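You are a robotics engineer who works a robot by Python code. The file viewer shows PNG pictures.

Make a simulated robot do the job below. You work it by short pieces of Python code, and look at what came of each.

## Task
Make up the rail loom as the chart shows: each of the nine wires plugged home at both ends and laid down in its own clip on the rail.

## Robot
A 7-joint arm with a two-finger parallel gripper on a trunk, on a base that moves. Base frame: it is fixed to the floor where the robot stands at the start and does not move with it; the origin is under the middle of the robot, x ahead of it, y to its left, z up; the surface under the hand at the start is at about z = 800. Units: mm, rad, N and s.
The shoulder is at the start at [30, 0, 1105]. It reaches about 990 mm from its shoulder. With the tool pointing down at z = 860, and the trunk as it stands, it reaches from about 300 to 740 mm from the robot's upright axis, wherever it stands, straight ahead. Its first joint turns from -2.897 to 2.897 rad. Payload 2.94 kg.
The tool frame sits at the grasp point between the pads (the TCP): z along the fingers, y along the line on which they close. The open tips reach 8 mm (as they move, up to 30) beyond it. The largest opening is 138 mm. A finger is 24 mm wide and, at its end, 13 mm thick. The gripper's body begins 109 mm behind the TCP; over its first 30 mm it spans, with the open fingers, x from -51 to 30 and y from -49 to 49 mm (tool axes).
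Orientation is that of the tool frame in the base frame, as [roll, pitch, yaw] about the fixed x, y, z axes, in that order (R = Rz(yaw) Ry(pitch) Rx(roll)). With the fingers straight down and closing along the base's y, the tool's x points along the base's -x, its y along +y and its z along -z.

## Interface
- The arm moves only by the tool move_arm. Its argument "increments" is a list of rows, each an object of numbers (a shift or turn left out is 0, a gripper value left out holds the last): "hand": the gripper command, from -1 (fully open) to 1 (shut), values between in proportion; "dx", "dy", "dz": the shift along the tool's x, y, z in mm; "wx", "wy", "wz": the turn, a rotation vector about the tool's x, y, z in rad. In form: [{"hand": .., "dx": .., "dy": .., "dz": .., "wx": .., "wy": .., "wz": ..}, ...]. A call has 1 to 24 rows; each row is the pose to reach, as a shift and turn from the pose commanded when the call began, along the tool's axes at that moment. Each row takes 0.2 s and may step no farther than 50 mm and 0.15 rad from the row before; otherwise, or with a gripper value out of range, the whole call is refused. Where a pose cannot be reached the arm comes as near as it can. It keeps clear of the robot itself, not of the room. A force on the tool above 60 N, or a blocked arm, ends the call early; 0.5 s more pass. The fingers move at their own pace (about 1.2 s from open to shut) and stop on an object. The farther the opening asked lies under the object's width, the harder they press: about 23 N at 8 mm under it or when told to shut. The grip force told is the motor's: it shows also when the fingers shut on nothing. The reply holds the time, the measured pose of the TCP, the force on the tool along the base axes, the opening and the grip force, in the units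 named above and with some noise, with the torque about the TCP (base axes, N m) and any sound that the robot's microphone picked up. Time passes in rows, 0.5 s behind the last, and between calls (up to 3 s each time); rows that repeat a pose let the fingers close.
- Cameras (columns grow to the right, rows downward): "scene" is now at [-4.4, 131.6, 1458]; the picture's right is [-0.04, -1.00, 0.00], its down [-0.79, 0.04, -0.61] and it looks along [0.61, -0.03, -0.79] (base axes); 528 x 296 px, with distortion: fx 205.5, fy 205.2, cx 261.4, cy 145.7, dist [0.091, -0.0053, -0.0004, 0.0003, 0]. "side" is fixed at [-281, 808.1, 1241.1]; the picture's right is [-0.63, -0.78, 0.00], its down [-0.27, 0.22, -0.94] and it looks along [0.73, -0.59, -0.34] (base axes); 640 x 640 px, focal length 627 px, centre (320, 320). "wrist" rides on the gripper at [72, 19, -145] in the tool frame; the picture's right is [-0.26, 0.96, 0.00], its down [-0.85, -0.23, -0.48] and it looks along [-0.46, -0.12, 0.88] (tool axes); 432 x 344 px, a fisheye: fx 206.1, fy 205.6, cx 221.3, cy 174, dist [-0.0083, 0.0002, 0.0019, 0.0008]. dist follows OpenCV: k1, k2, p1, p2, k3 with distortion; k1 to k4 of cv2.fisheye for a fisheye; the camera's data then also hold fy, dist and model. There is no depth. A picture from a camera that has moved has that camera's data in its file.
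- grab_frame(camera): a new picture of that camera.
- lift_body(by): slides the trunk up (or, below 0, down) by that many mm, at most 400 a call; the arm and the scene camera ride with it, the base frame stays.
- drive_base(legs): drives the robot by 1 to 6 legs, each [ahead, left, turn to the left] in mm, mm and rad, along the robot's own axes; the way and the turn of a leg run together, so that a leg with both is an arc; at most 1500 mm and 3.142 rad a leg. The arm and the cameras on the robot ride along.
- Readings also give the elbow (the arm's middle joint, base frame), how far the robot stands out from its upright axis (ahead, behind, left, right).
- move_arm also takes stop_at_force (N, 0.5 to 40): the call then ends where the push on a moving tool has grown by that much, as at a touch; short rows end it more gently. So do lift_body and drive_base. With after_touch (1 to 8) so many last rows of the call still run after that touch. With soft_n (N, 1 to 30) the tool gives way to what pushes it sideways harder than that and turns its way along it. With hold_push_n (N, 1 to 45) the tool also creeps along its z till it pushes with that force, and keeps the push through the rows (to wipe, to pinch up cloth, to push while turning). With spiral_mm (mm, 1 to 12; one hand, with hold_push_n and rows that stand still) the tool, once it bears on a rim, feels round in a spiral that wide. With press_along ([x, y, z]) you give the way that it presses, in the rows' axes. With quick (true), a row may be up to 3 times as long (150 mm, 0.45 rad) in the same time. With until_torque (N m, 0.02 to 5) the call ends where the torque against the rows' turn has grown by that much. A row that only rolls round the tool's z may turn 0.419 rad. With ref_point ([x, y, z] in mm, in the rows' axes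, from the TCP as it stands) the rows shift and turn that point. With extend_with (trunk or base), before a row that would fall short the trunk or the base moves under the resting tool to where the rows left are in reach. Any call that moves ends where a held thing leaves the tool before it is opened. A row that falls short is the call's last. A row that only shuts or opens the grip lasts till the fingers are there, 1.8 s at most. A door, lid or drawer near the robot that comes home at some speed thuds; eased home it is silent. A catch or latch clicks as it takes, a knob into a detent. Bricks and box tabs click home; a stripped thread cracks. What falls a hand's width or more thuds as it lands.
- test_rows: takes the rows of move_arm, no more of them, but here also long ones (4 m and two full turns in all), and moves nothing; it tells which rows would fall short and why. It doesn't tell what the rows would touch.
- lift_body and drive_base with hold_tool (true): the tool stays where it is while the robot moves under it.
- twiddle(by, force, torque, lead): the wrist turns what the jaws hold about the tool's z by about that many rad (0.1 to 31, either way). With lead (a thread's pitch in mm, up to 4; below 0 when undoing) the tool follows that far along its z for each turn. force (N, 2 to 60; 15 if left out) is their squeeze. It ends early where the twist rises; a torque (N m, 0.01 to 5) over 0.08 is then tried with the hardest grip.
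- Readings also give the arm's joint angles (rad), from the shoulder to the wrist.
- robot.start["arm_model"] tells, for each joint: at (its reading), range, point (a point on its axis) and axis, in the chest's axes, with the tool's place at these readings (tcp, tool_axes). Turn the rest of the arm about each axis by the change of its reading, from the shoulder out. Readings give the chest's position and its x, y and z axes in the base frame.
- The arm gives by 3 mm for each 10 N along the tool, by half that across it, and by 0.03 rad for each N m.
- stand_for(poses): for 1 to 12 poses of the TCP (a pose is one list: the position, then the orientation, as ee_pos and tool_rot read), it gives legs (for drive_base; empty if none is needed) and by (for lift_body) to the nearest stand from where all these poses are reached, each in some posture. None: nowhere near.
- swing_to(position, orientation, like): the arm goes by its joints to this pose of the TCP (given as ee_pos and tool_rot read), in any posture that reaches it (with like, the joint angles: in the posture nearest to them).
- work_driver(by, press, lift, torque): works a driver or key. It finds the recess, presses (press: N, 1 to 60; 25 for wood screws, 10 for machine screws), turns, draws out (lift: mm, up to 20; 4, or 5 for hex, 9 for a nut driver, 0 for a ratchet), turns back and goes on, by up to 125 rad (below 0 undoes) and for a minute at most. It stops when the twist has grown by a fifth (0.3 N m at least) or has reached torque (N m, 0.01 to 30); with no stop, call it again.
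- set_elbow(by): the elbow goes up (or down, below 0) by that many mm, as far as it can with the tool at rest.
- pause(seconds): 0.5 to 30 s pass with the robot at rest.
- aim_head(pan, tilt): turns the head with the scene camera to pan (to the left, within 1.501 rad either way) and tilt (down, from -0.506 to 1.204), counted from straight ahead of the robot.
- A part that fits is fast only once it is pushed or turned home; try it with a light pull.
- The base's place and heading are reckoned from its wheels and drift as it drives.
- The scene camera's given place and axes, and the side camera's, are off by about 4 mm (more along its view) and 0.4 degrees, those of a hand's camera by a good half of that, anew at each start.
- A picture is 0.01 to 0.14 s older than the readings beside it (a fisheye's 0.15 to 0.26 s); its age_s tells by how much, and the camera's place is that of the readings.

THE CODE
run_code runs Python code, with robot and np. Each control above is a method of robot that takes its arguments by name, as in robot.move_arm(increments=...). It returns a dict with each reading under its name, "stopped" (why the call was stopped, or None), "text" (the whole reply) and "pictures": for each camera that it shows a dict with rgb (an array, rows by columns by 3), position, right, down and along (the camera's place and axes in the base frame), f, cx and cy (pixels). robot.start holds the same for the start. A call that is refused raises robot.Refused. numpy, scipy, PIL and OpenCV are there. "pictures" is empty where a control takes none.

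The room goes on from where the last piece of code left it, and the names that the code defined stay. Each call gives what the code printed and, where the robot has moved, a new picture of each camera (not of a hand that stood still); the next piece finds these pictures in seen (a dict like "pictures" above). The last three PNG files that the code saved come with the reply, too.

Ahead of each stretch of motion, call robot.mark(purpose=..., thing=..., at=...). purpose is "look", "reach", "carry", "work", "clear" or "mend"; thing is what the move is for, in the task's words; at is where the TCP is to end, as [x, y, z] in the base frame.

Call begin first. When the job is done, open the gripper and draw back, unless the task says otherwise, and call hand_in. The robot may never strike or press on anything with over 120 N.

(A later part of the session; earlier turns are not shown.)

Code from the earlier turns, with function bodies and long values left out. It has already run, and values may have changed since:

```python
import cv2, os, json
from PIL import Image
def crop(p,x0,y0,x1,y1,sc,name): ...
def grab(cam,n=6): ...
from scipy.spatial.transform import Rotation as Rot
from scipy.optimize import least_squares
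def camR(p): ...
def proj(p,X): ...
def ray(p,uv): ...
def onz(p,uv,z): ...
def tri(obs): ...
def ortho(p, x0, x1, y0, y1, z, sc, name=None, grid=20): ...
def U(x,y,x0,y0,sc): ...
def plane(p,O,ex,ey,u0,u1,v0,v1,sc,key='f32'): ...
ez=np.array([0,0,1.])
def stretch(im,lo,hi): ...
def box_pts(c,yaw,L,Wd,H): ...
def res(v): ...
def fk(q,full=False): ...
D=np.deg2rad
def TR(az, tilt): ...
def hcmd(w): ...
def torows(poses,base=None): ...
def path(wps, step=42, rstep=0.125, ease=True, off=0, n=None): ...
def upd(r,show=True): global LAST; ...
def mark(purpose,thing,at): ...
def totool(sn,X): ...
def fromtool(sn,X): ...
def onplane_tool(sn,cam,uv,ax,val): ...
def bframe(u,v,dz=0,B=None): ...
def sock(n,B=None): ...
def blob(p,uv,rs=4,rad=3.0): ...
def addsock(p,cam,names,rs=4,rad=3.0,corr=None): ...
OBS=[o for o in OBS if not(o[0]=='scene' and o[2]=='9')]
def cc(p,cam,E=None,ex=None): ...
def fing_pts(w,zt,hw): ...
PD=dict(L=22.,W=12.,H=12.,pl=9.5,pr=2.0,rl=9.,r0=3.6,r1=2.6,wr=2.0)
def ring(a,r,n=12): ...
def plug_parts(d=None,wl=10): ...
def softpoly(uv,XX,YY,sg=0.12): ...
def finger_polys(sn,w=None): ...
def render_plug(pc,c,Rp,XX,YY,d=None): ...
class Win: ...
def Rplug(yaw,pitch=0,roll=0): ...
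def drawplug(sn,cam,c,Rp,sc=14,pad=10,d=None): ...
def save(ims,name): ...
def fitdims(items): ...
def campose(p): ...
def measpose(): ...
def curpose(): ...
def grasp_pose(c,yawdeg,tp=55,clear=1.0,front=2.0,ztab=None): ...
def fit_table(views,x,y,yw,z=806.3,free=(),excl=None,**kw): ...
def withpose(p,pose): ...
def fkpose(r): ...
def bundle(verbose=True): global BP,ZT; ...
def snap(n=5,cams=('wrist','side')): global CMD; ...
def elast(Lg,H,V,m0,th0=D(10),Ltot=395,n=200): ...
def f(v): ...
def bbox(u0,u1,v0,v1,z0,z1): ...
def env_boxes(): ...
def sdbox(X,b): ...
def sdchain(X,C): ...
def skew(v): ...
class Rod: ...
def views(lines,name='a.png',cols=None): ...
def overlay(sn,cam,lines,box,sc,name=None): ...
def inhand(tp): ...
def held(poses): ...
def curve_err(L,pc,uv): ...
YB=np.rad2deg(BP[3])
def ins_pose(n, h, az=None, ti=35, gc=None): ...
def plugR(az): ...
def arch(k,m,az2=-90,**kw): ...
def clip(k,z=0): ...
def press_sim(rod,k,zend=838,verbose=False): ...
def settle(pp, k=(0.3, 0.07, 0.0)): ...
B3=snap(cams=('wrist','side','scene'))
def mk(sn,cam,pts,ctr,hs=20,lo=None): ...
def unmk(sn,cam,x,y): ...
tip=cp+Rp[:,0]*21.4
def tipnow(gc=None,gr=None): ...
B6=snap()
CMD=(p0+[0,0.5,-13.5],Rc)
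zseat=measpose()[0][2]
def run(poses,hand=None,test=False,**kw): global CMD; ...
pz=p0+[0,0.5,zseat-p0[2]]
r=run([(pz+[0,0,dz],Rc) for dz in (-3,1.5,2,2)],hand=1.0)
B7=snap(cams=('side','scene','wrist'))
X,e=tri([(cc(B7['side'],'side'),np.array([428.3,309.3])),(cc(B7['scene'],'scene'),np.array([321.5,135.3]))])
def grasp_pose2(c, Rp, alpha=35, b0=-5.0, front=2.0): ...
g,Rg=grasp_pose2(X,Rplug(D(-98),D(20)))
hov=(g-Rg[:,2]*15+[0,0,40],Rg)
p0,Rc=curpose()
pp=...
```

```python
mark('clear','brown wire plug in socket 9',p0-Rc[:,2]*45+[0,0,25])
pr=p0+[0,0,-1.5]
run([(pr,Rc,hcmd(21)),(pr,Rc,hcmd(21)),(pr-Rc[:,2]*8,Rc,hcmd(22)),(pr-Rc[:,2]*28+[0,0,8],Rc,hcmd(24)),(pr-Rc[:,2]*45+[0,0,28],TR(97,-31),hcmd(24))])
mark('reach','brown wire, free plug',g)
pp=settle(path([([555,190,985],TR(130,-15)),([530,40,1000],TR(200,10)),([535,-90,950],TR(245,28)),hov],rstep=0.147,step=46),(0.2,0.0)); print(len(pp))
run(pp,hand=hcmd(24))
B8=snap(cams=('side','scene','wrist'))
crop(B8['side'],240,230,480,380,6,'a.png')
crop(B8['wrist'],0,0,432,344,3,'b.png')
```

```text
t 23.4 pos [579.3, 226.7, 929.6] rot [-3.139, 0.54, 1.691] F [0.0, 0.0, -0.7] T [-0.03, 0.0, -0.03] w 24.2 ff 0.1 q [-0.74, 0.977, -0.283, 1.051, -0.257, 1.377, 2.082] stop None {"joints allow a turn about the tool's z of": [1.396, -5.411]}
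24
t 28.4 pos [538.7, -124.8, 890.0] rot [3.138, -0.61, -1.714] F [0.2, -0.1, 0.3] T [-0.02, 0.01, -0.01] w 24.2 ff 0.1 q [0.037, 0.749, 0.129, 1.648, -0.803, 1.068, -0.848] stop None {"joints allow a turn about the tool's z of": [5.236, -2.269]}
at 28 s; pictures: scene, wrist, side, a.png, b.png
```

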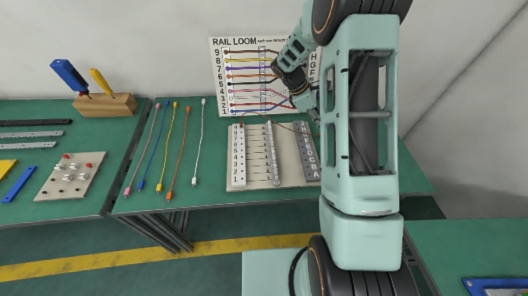

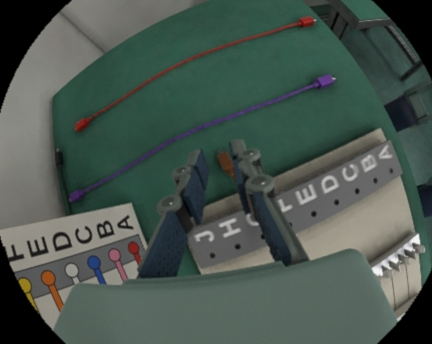

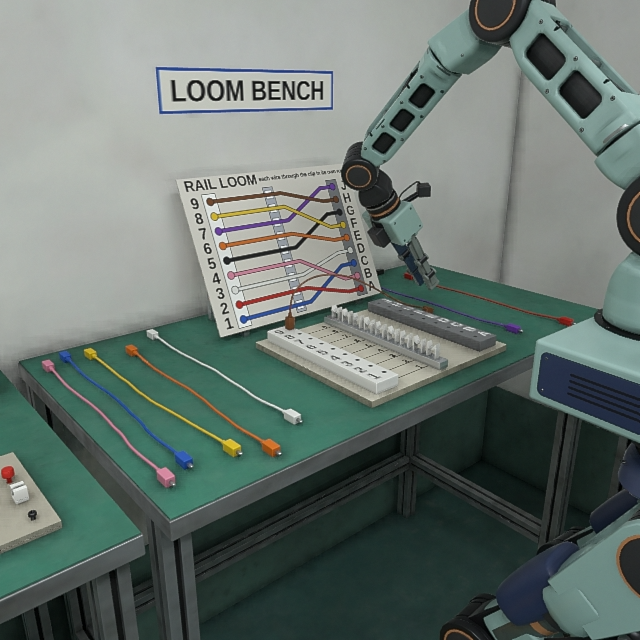

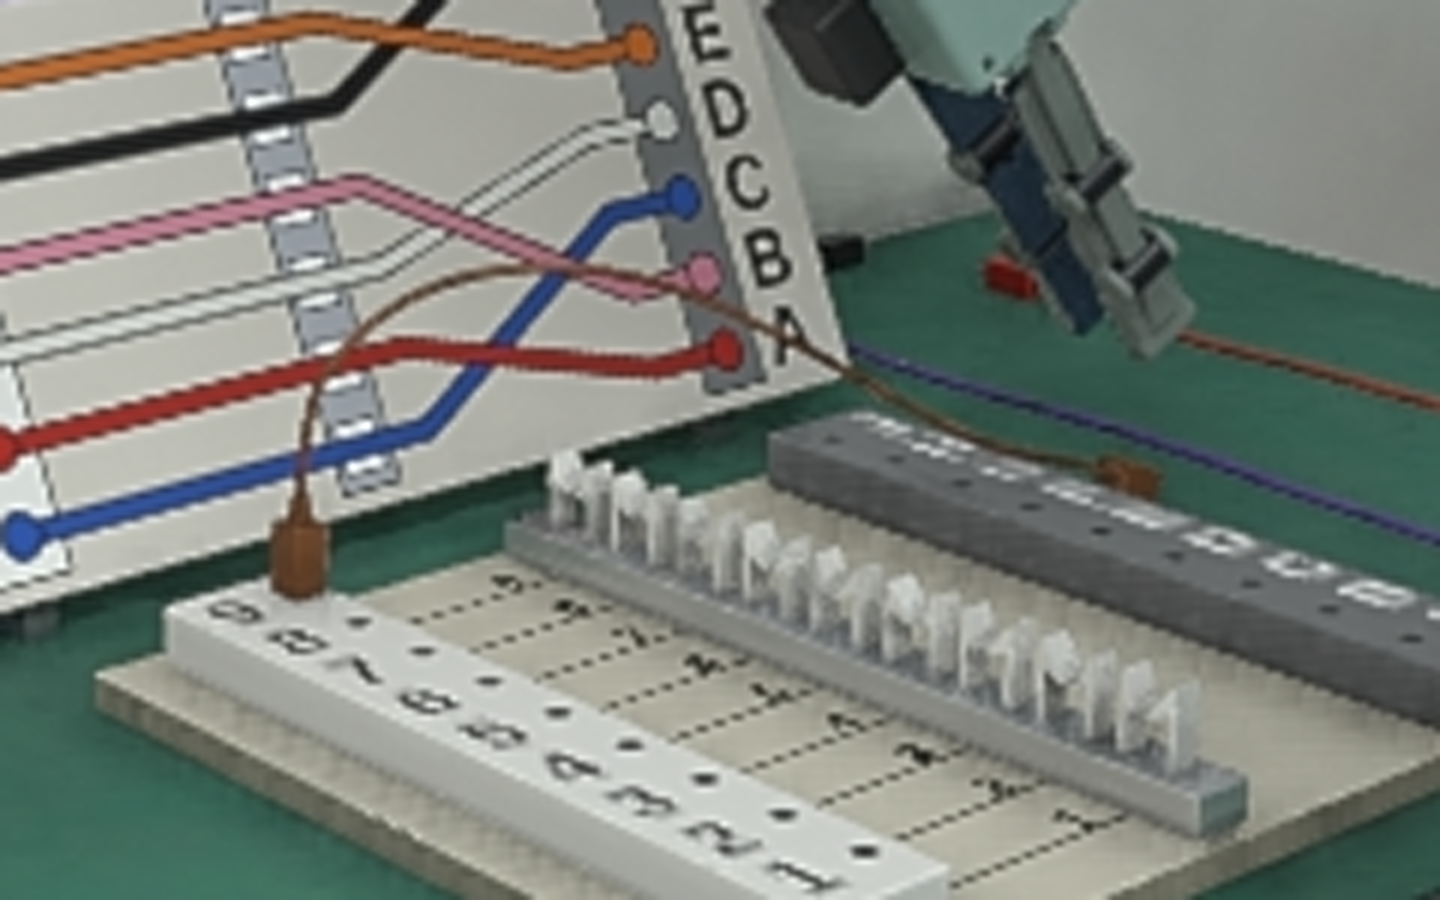

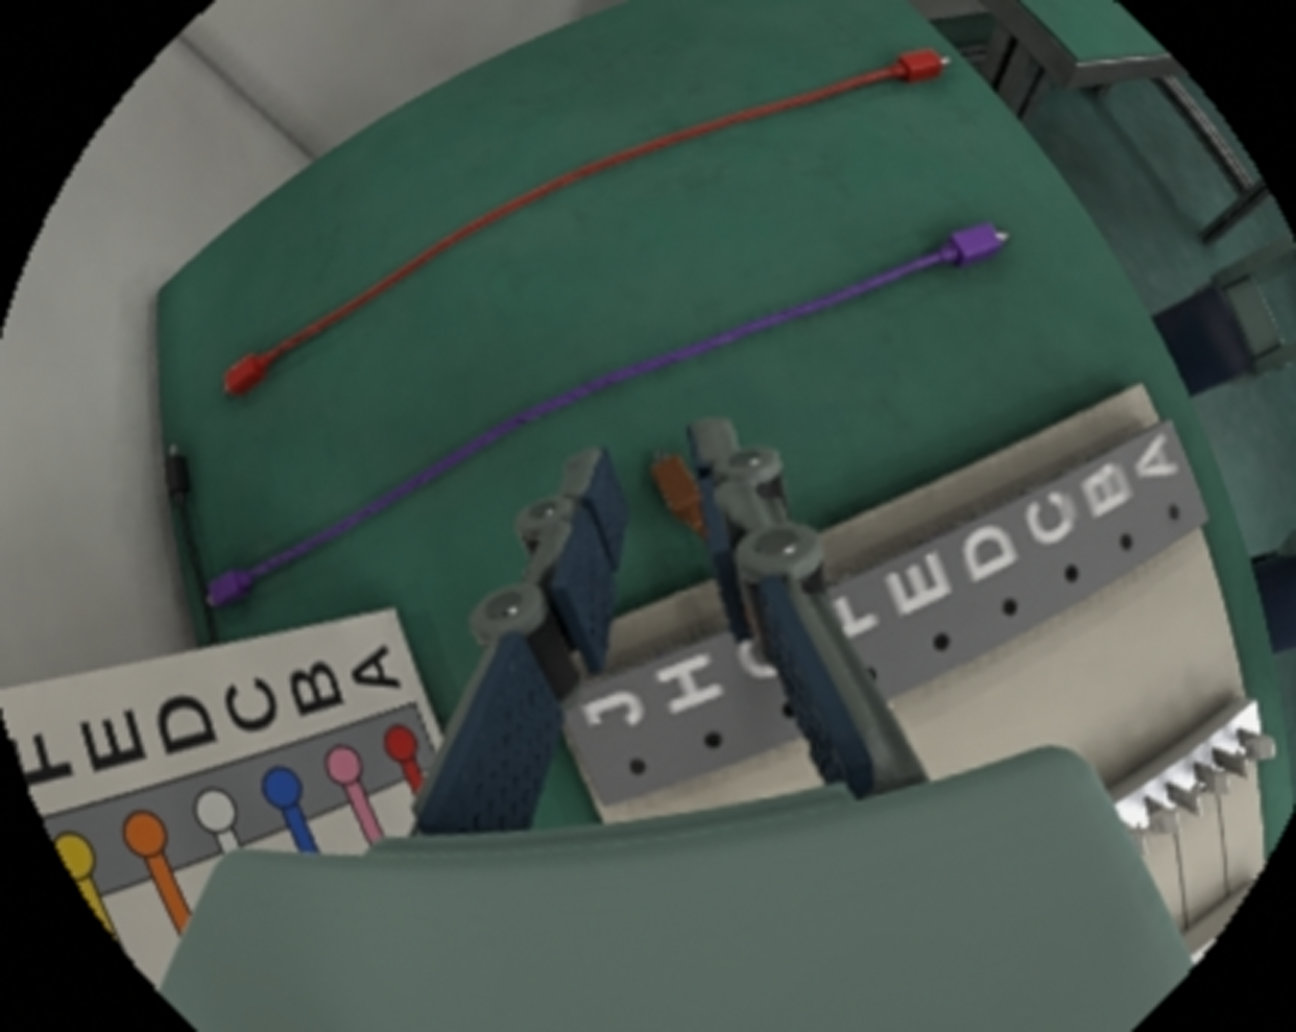

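```python
def boxpts(b):
    c,R,h=b; return np.array([c+R@(h*[i,j,k]) for i in(-1,1) for j in(-1,1) for k in(-1,1)])
def refine(sn,names,rs=5,rad=4.0,add=False,show=True):
    # correct the hand's pose in this picture from the socket holes
    p=sn['wrist']; pc=cc(withpose(p,sn['meas']),'wrist'); ob=[]
    for n in names:
        uv0=proj(pc,sock(n))[0]; dist=np.linalg.norm(sock(n)-pc['position']); uv,cn=blob(p,uv0,rs,float(np.clip(rad*190/dist,2.5,6)))
        if uv is not None and cn>0.3: ob.append((n,uv,uv-uv0))
    if len(ob)>2:
        md=np.median([o[2] for o in ob],0); ob=[o for o in ob if np.linalg.norm(o[2]-md)<1.6]
    if show: print('holes',[(o[0],o[2].round(1).tolist()) for o in ob])
    if not ob: return
    P0,R0_=sn['meas']; pose=lambda v:(P0+v[:3],Rot.from_rotvec(v[3:]/1000).as_matrix()@R0_)
    def f(v):
        q=cc(withpose(p,pose(v)),'wrist'); return np.concatenate([((proj(q,[sock(o[0]) for o in ob])-np.array([o[1] for o in ob]))/0.2).ravel(),v[:3]/0.9,v[3:]/2.5])
    r=least_squares(f,np.zeros(6))
    if add:
        q=withpose(p,sn['meas']); q['loose']=2.5
        for o in ob: OBS.append(('wrist',q,o[0],o[1]))
    sn['pose']=pose(r.x); sn['wrist']=withpose(p,sn['pose'])
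    if show: print('pose corr',r.x)
def lowest(c,Rp):
    faces,pin,_,_=plug_parts(); return (c+np.vstack([q for q,n in faces]+[pin])@Rp.T)[:,2].min()
def fit_free(views,c,yaw,pitch=20,roll=0,zsup=800.3,excl=None,wz=1.5,wroll=0.15):
    v=np.array([*c,D(yaw)*20,D(pitch)*20,D(roll)*10],float)
    pose=lambda v:(v[:3].copy(),Rplug(v[3]/20,v[4]/20,v[5]/10))
    for it,mg in enumerate((5,3)):
        wins=[Win(sn,cam,*pose(v),margin=mg if cam=='wrist' else mg*0.7,excl=excl if cam!='wrist' else None) for sn,cam in views]
        def f(dv):
            u=v+dv-100; return np.concatenate([w.res(*pose(u))*(1 if w.cam=='wrist' else 0.7) for w in wins]+[np.full(8,(lowest(*pose(u))-zsup)*wz if zsup else 0.),np.full(4,wroll*u[5])])
        r=least_squares(f,np.full(6,100.),diff_step=1e-3,loss='soft_l1',max_nfev=25); v=v+r.x-100
    c,Rp=pose(v); print('plug',c,'yaw %.1f pitch %.1f roll %.1f low %.1f rms %.1f'%(np.rad2deg(v[3]/20),np.rad2deg(v[4]/20),np.rad2deg(v[5]/10),lowest(c,Rp),np.sqrt(np.mean(r.fun**2))*4))
    return c,Rp
refine(B8,'ABCDEHJ',add=True)
PD.update(W=12.6,H=11.8)
c0=onz(cc(B8['wrist'],'wrist'),U(675,480,0,0,3),812); print(c0)
EXR=[boxpts(env_boxes()[3])]; EXL=[boxpts(env_boxes()[2])]
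cf,Rf=fit_free([(B8,'wrist'),(B8,'side')],c0,-85,25,excl=EXR)
save([drawplug(B8,'wrist',cf,Rf),drawplug(B8,'side',cf,Rf),drawplug(B8,'side',sock(9)+[0,0,11.4],plugR(90+YB))],'a.png')
```

```text
holes [('A', [-0.9, -2.0]), ('B', [-0.7, -2.1]), ('C', [-0.5, -2.2]), ('D', [-0.2, -2.2]), ('E', [0.2, -2.2]), ('H', [1.3, -1.8])]
pose corr [ 1.25  1.22  1.82  1.54  1.62 -5.27]
[ 536.35 -145.79  812.  ]
plug [ 535.95 -142.29  811.29] yaw -82.9 pitch 24.6 roll -3.6 low 800.8 rms 2.5
at 28 s; pictures: a.png
```

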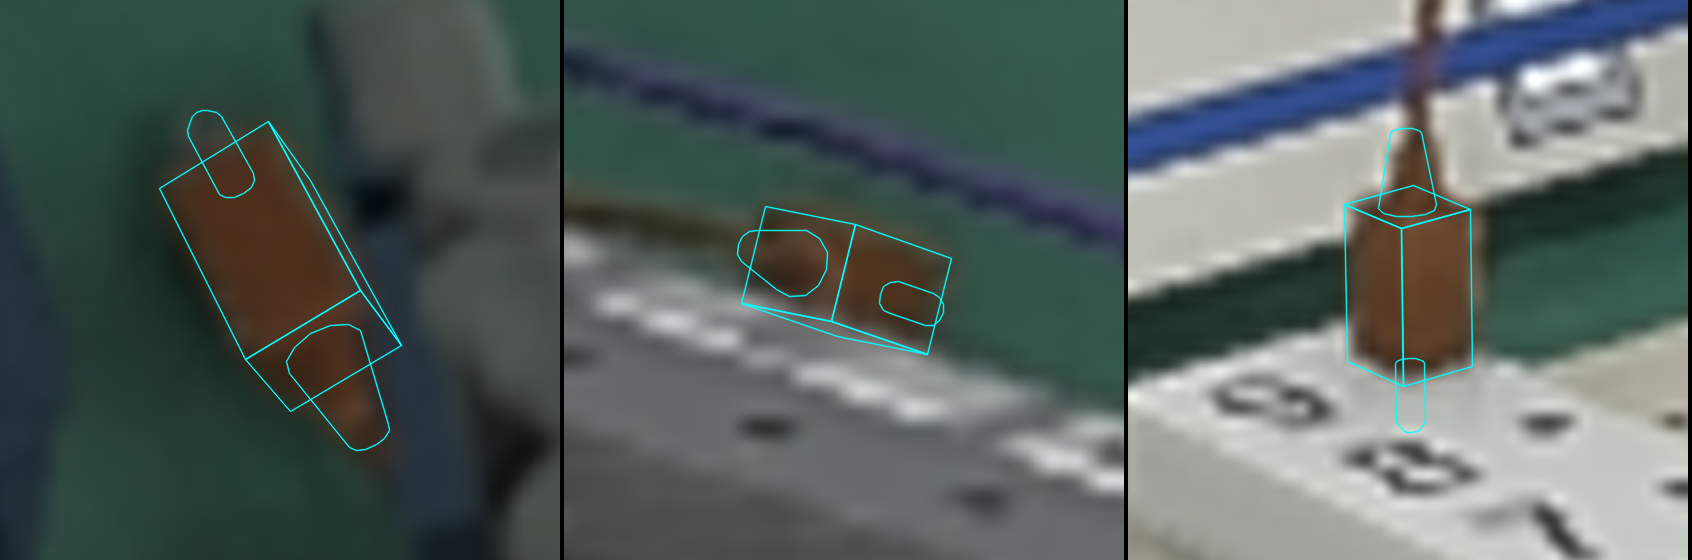

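```python
Rf0=Rplug(D(-82.9),D(24.6),0)
g,Rg=grasp_pose2(cf,Rf0,b0=-8); print(g,g+ZT*Rg[:,2]-12*Rg[:,0])
pp=settle(path([(g-Rg[:,2]*8+[0,0,18],Rg),(g,Rg)],step=18),(0.2,0.0))
run(pp,hand=hcmd(24))
B9=snap()
refine(B9,'BCDEHJ',add=True)
cf2,Rf2=fit_free([(B9,'wrist')],cf,-83,24.6,excl=EXR)
print(B9['pose'][0]-g, totool(B9,cf),totool(B9,cf2),(cf-g)@Rg)
save([drawplug(B9,'wrist',cf,Rf),drawplug(B9,'wrist',cf2,Rf2),drawplug(B9,'side',cf,Rf,pad=20)],'a.png')
```

```text
[ 534.59 -131.38  835.84] [ 535.05 -135.05  805.83]
t 29.9 pos [533.6, -130.0, 837.5] rot [3.14, -0.53, -1.449] F [0.3, 0.1, -0.4] T [0.0, 0.01, 0.01] w 24.2 ff 0.1 q [0.08, 0.747, 0.12, 1.824, -0.962, 0.771, -0.906] stop None {"joints allow a turn about the tool's z of": [5.411, -2.269]}
holes [('B', [1.0, -1.2]), ('C', [1.1, -1.2]), ('D', [1.3, -1.3]), ('E', [1.5, -1.3]), ('H', [1.6, -1.0])]
pose corr [ 1.43  0.82  0.31  0.23 -0.41 -0.3 ]
plug [ 536.09 -142.63  810.26] yaw -82.5 pitch 19.9 roll -4.2 low 800.4 rms 2.7
[0.44 2.21 1.97] [-2.07  0.64 29.52] [-2.29  0.54 30.59] [-2.94  0.   26.74]
at 30 s; pictures: scene, wrist, side, a.png
```

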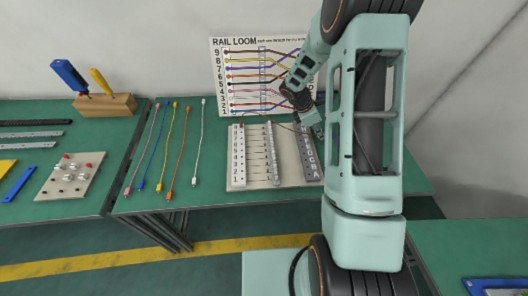

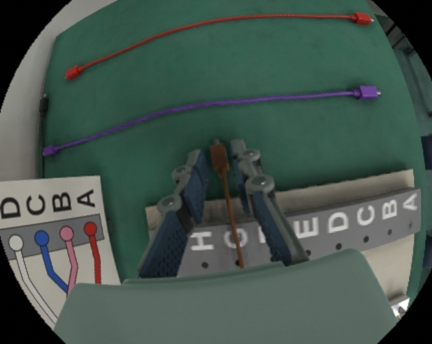

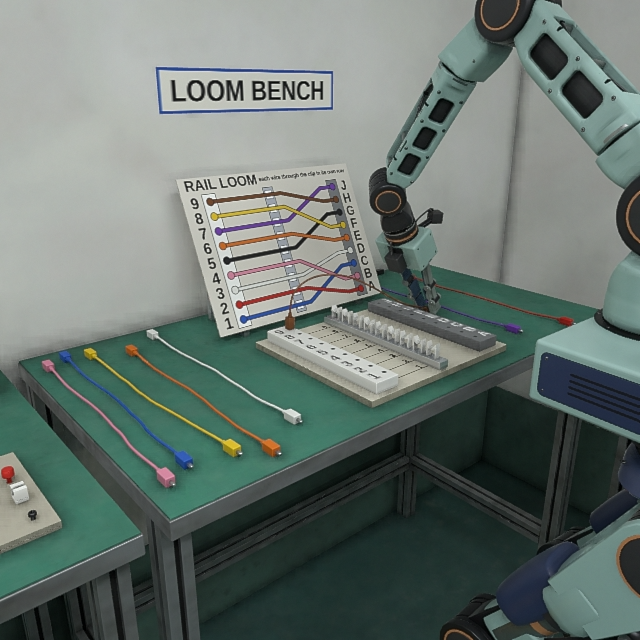

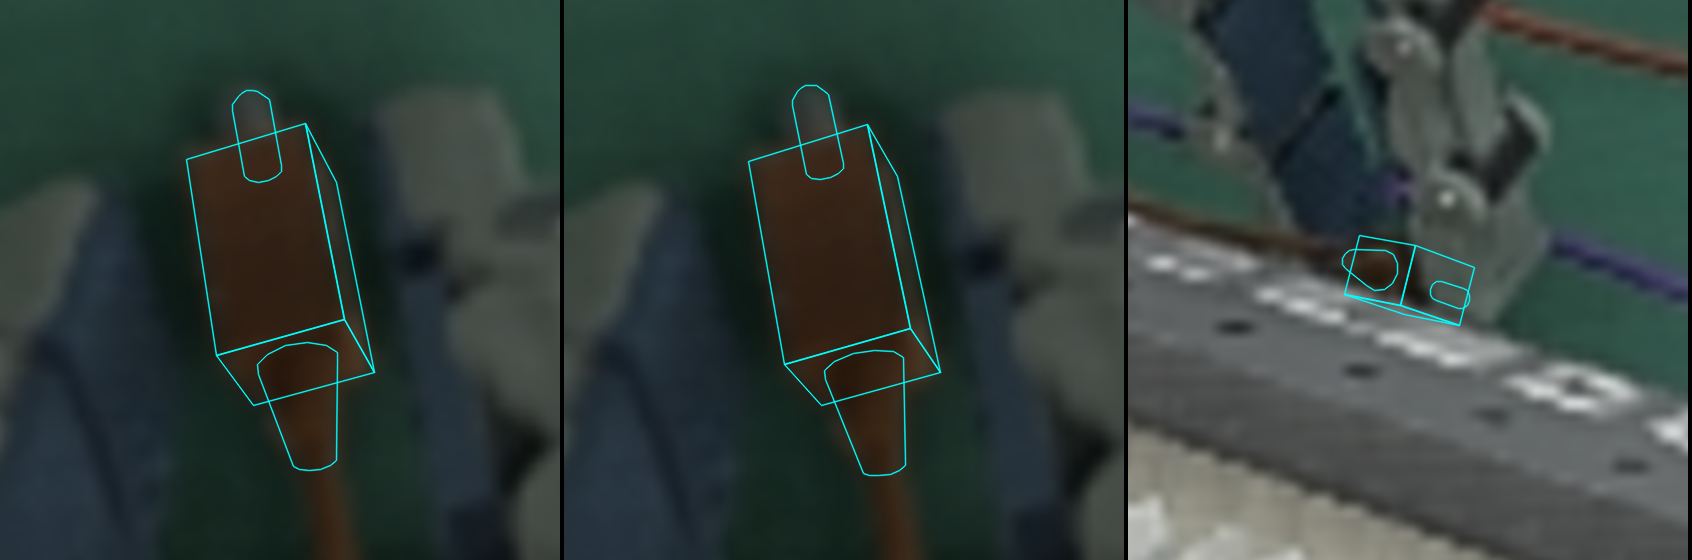

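```python
cf3,Rf3=fit_free([(B9,'wrist'),(B8,'wrist'),(B8,'side')],cf,-83,23,excl=EXR)
run([(g+[0.5,-1.3,-1.3],Rg,hcmd(20)),(g+[0.5,-1.3,-1.3],Rg,1.0)])
B10=snap(); refine(B10,'BCDEHJ',add=True)
GC=totool(B10,cf3); GR=B10['pose'][1].T@Rf3; print(GC,GR)
GC[1]=0.3; al=np.rad2deg(np.arctan2(GR[0,0],GR[2,0])); GR=inhand(90-al); print(al)
save([drawplug(B10,'wrist',*held([B10['pose']])[0],pad=14)],'a.png')
```

```text
plug [ 535.93 -142.37  811.3 ] yaw -82.3 pitch 22.0 roll -3.9 low 801.2 rms 2.6
t 30.7 pos [533.5, -132.4, 836.1] rot [3.14, -0.53, -1.447] F [0.2, 0.0, 0.5] T [-0.02, -0.04, 0.02] w 13.1 ff 23.3 q [0.082, 0.75, 0.117, 1.822, -0.965, 0.768, -0.908] stop None {"joints allow a turn about the tool's z of": [5.411, -2.269]}
holes [('B', [2.2, -2.8]), ('C', [2.4, -2.9]), ('D', [2.8, -2.8]), ('E', [2.8, -2.8]), ('H', [2.5, -2.1])]
pose corr [ 2.39  2.1  -0.16 -0.04 -0.67 -1.91]
[-2.12  1.41 27.33] [[ 0.61 -0.07  0.79]
 [-0.01 -1.   -0.07]
 [ 0.79  0.03 -0.61]]
37.63103184068643
at 31 s; pictures: scene, wrist, side, a.png
```

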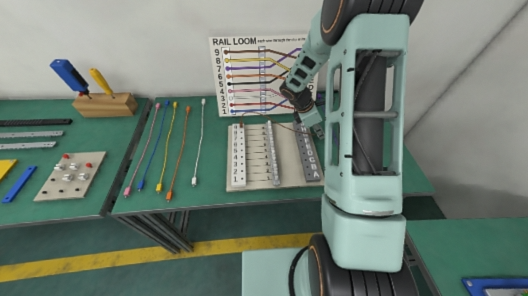

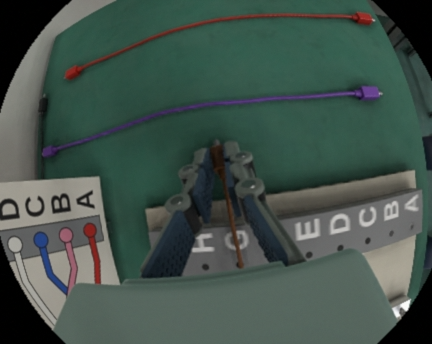

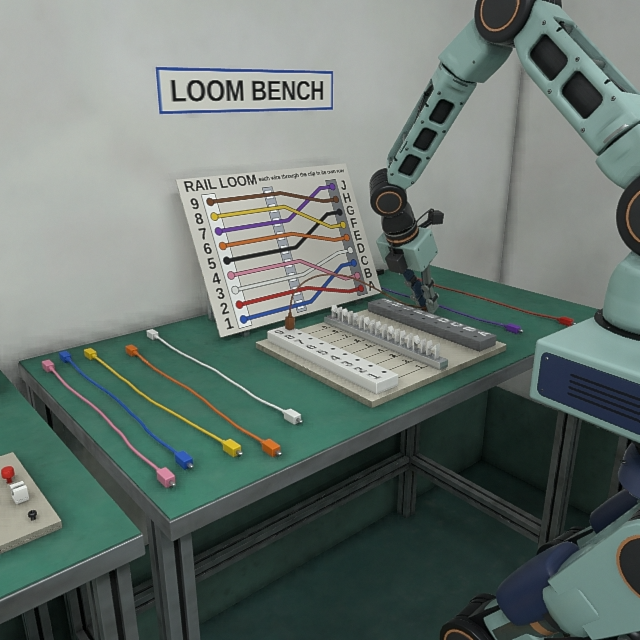

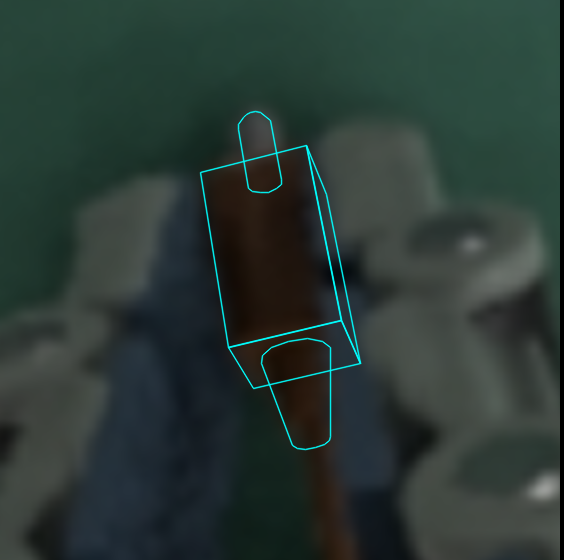

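```python
CMD=B10['pose']
def ins_pose(n,h,az=None):
    az=(90+YB if str(n) in '123456789' else -90+YB) if az is None else az
    Rr=plugR(az)@GR.T; return sock(n)+[0,0,11.4+h]-Rr@GC,Rr
def plugpose(c,Rp): Rr=Rp@GR.T; return np.array(c,float)-Rr@GC,Rr
mark('carry','brown wire plug to socket H',ins_pose('H',0)[0])
cp,Rp=held([CMD])[0]
pp=settle(path([plugpose(cp+[0,5,30],Rplug(D(-84),D(32))),plugpose(sock('H')+[-5,-30,62],Rplug(D(-88),D(70))),ins_pose('H',28),ins_pose('H',14.5)],step=30),(0.3,0.05,0))
print(len(pp),run(pp,test=True))
run(pp,hand=1.0)
B11=snap(); refine(B11,'CDEFGHJ',add=True)
def tip_of(pose): return pose[0]+pose[1]@(GC+21.4*GR[:,0])
print('tip-sock',tip_of(B11['pose'])-sock('H'),'cmd',tip_of(CMD)-sock('H'))
tp_=tip_of(B11['pose'])
save([mk(B11,'wrist',[tp_,sock('H')],tp_,22),mk(B11,'side',[tp_,sock('H')],tp_,14)],'a.png')
crop(B11['side'],240,200,480,380,5,'b.png')
```

```text
13 every row is in reach
t 33.4 pos [556.0, -69.4, 879.1] rot [-3.14, 0.651, -1.544] F [-0.4, -0.7, -0.9] T [0.0, 0.0, 0.02] w 13.1 ff 23.2 q [0.864, 1.019, 0.728, 1.44, 0.0, 1.089, -1.941] stop None {"joints allow a turn about the tool's z of": [5.585, -1.745]}
holes [('F', [-0.8, -3.4]), ('G', [-0.4, -3.7]), ('H', [-0.4, -3.6]), ('J', [-0.7, -3.6])]
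pose corr [ 0.29  1.75  3.07  1.11 -0.37  0.68]
tip-sock [-1.01 -0.66  7.1 ] cmd [0.  0.  4.5]
at 33 s; pictures: scene, wrist, side, a.png, b.png
```

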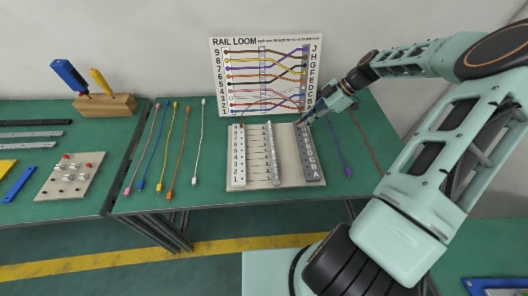

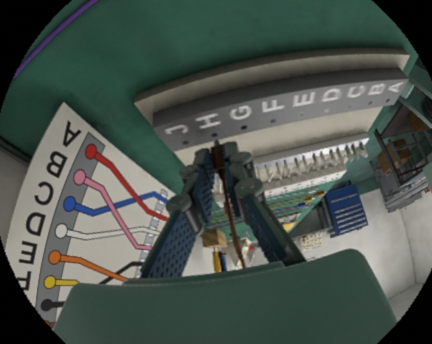

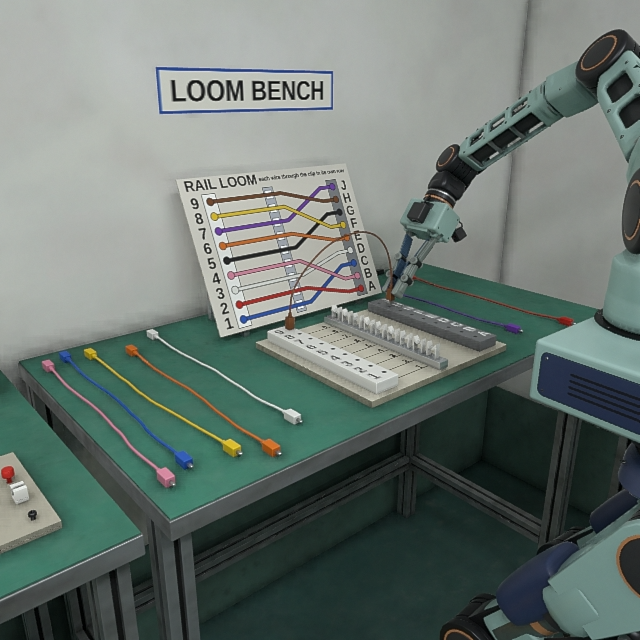

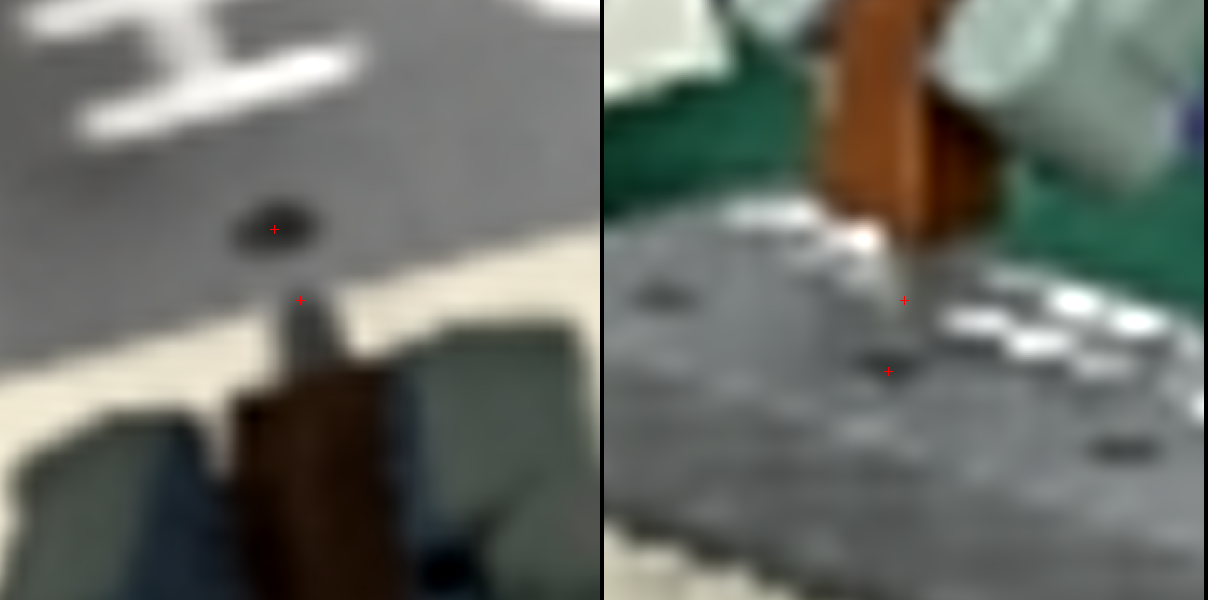

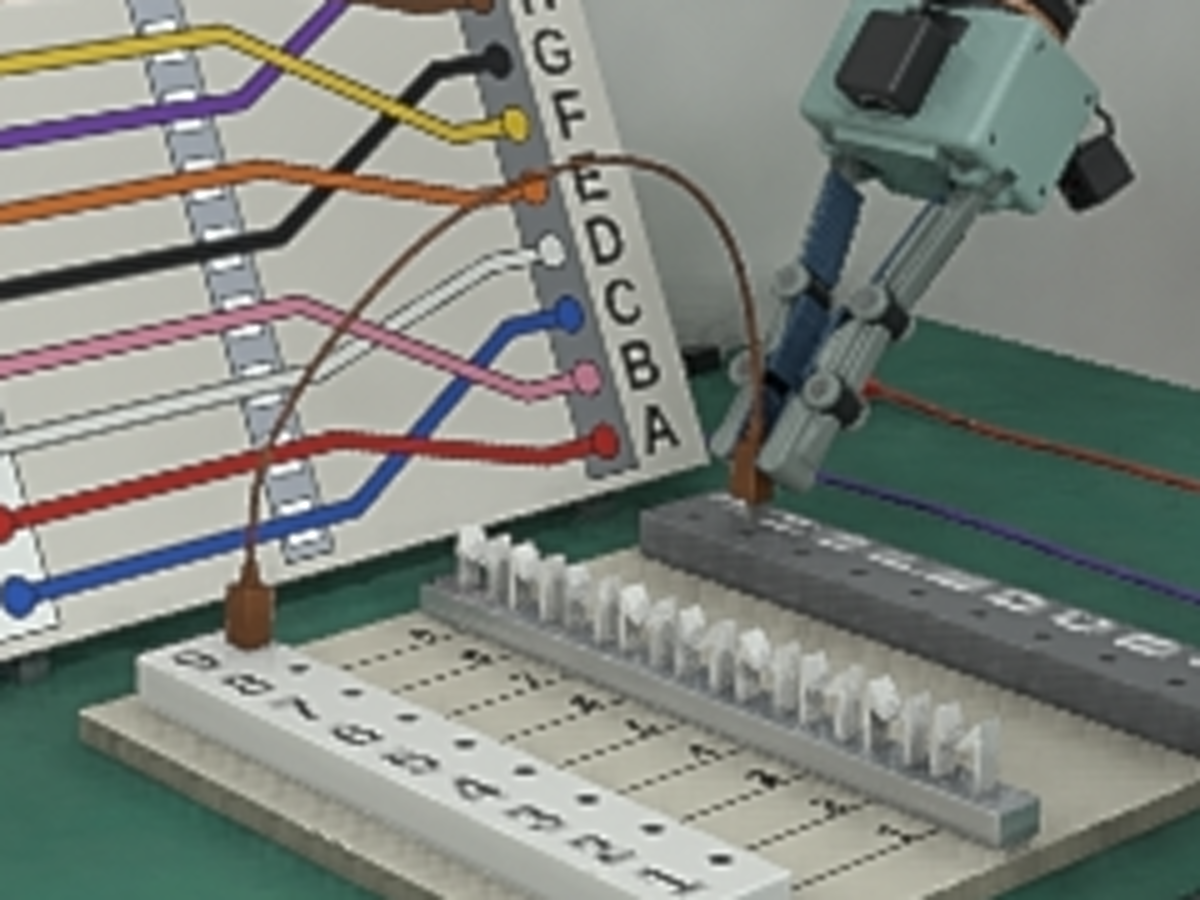

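```python
def insert(n,err,thing):
    # err: pin tip minus socket, as seen now
    global CMD
    p0,Rc=curpose(); top=p0-np.array(err)   # commanded pose with the tip at the mouth
    mark('work',thing,top-[0,0,10])
    hs=[h for h in (5,2.5) if h<err[2]-1]+[1,-1,-3,-4.5]
    r=run([(top+[0,0,h],Rc) for h in hs],hand=1.0,stop_at_force=4.5)
    print('tip-sock (read)',tipnow()-sock(n))
    return top,Rc,r
def seat(top,Rc,n,over=7.0,pull=2.0):
    r=run([(top+[0,0,h],Rc) for h in (-8,-11,-14,-10-over,-10-over,-13,-10+pull,-10+pull,-10+pull)],hand=1.0)
    print('tip-sock (read)',tipnow()-sock(n)); return r
top,Rc,r=insert('H',[-1.5,-0.4,7.0],'brown wire plug into socket H')
if not r['stopped']: r=seat(top,Rc,'H')
B12=snap(); refine(B12,'CDEFGJ',add=True); tp_=tip_of(B12['pose']); print(tp_-sock('H'))
save([mk(B12,'wrist',[tp_,sock('H')],tp_+[0,0,12],22),mk(B12,'side',[tp_,sock('H')],tp_+[0,0,12],14)],'a.png')
```

```text
t 35.3 pos [556.1, -69.4, 872.2] rot [-3.141, 0.652, -1.543] F [0.7, -1.1, -1.5] T [0.01, -0.02, -0.02] w 13.1 ff 22.7 q [0.859, 1.035, 0.723, 1.436, -0.005, 1.077, -1.943] stop stopped in row 6: the force on the tool changed by as much as was asked; the commanded pose now lies on the row's line, as far along as the tool got {"joints allow a turn about the tool's z of": [5.585, -1.745], 'stopped in row 6': "the force on the tool changed by as much as was asked; the commanded pose now lies on the row's line, as far along as the tool got"}
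tip-sock (read) [-1.27 -2.42 -2.87]
holes [('F', [1.3, -0.9]), ('G', [1.3, -1.0]), ('J', [0.7, -0.8])]
pose corr [ 1.23  1.13 -0.03  0.34 -0.45 -0.11]
[-0.02 -1.27 -2.89]
at 35 s; pictures: scene, wrist, side, a.png
```

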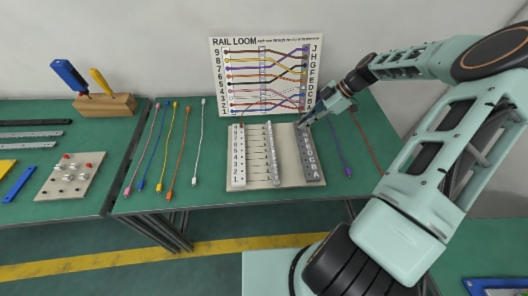

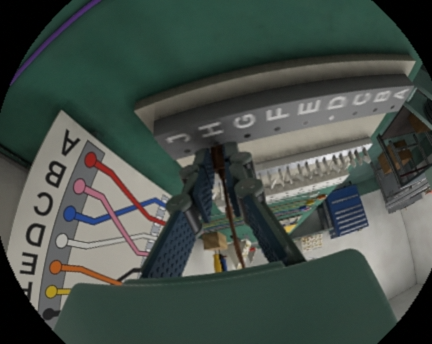

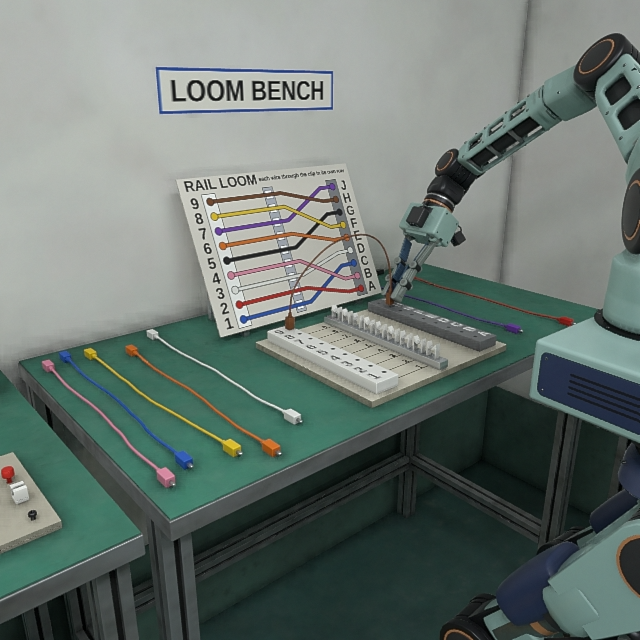

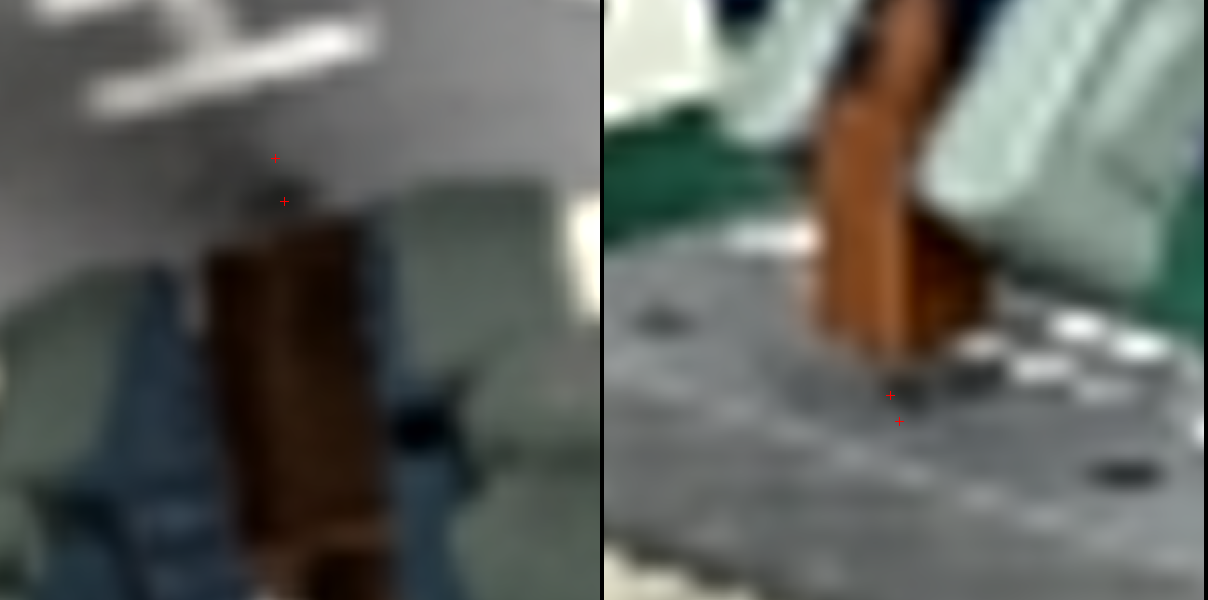

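```python
p0,Rc=curpose(); top=p0+[0,0.6,2.9]
r=run([(top+[0,0,h],Rc) for h in (-6,-9,-12,-15,-17,-17.5)],hand=1.0); print(tipnow()-sock('H'))
```

```text
t 36.5 pos [556.7, -67.9, 865.2] rot [3.14, 0.659, -1.543] F [-3.5, -2.4, 16.8] T [0.22, 0.16, 0.08] w 13.1 ff 22.8 q [0.853, 1.056, 0.717, 1.422, -0.009, 1.079, -1.951] stop None {"joints allow a turn about the tool's z of": [5.585, -1.571], 'heard': 'snap'}
[-0.77 -0.63 -9.74]
at 37 s; pictures: scene, wrist, side
```

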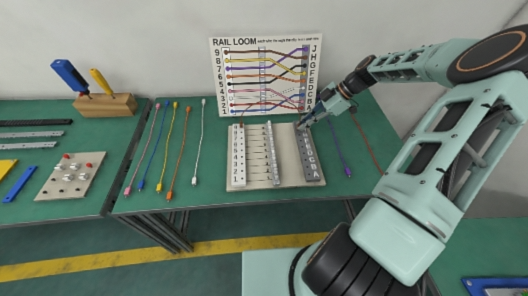

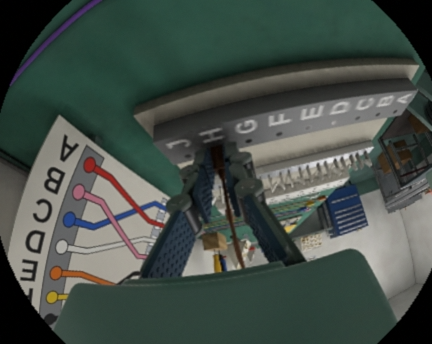

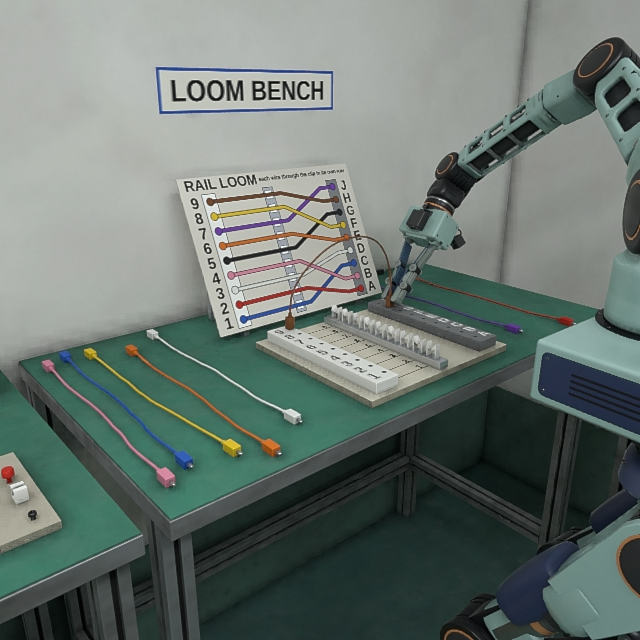

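```python
r=run([(top+[-0.5,-0.3,h],Rc) for h in (-12,-8.2,-8,-8)],hand=1.0); print(tipnow()-sock('H'))
B13=snap(12,cams=('wrist','side','scene')); refine(B13,'CDEFGJ',add=True)
bundle()
Oc=clip(1,812); exb=bframe(1,0)-bframe(0,0); eyb=bframe(0,1)-bframe(0,0)
im=plane(cc(B13['wrist'],'wrist'),Oc-5*eyb,exb,ez,-25,215,0,50,6); Image.fromarray(stretch(im,40,200)).save('a.png')
c=cv2.resize(B13['wrist']['f32'][135:215,245:375].astype(np.float32),None,fx=11,fy=11,interpolation=cv2.INTER_LANCZOS4); Image.fromarray(stretch(c,40,200)).save('b.png')
im=plane(cc(B3['wrist'],'wrist'),Oc+5*eyb,exb,ez,-25,215,0,50,6); Image.fromarray(stretch(im,40,200)).save('c.png')
```

```text
t 37.5 pos [556.6, -67.6, 865.3] rot [3.141, 0.651, -1.543] F [-0.6, -0.4, -3.1] T [-0.11, -0.04, 0.06] w 13.1 ff 22.5 q [0.855, 1.045, 0.719, 1.435, -0.009, 1.07, -1.946] stop None {"joints allow a turn about the tool's z of": [5.585, -1.745]}
[-0.82 -0.66 -9.79]
holes [('F', [0.7, -0.7]), ('G', [0.7, -0.7]), ('J', [0.9, -1.1])]
pose corr [ 0.89 -0.13  0.8   0.11 -1.33  0.43]
BP [341.3695, 175.1332, 832.4417, 0.0227, 229.5718, 29.9341] sd [0.31 0.3  0.38 0.   0.24 0.03]
tip 28.088873807754133 11.559280097228832 0.8226386841090912
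wrist [ 1.19 -1.79  0.71] [-3.86  2.24  1.84]
side [ 1.81 -2.37  0.47] [-2.42  0.6  -1.36]
scene [3.09 0.36 7.42] [-2.48  6.77  2.64]
rms 0.0624874958751806 fing [ 0.99 -0.23  0.64 -0.13  0.1   0.03 -0.34 -0.17 -0.36 -0.11]
[[-0.02  0.15 -0.15 -0.71 -0.61 -0.27]
 [ 1.01 -0.79 -0.81  3.62  0.92 -1.5 ]
 [ 0.78 -0.07 -0.47  1.    2.06  0.02]
 [-0.08 -0.18  0.38  0.08 -0.63 -0.38]
 [ 0.03 -0.38  0.18  0.89  0.41  0.25]
 [-0.57  0.42 -1.65 -0.54  2.27  5.25]
 [-0.26  0.1  -0.05 -0.33 -0.71 -0.26]
 [-0.83  1.25  0.56 -1.64 -1.55  1.83]
 [ 0.68  1.66 -0.58 -3.34  2.47 -0.78]
 [-0.29 -0.39  0.47  0.69 -0.35 -0.73]
 [-0.1  -0.23 -1.16  0.59 -0.04 -2.2 ]]
at 38 s; pictures: scene, wrist, side, a.png, b.png, c.png
```

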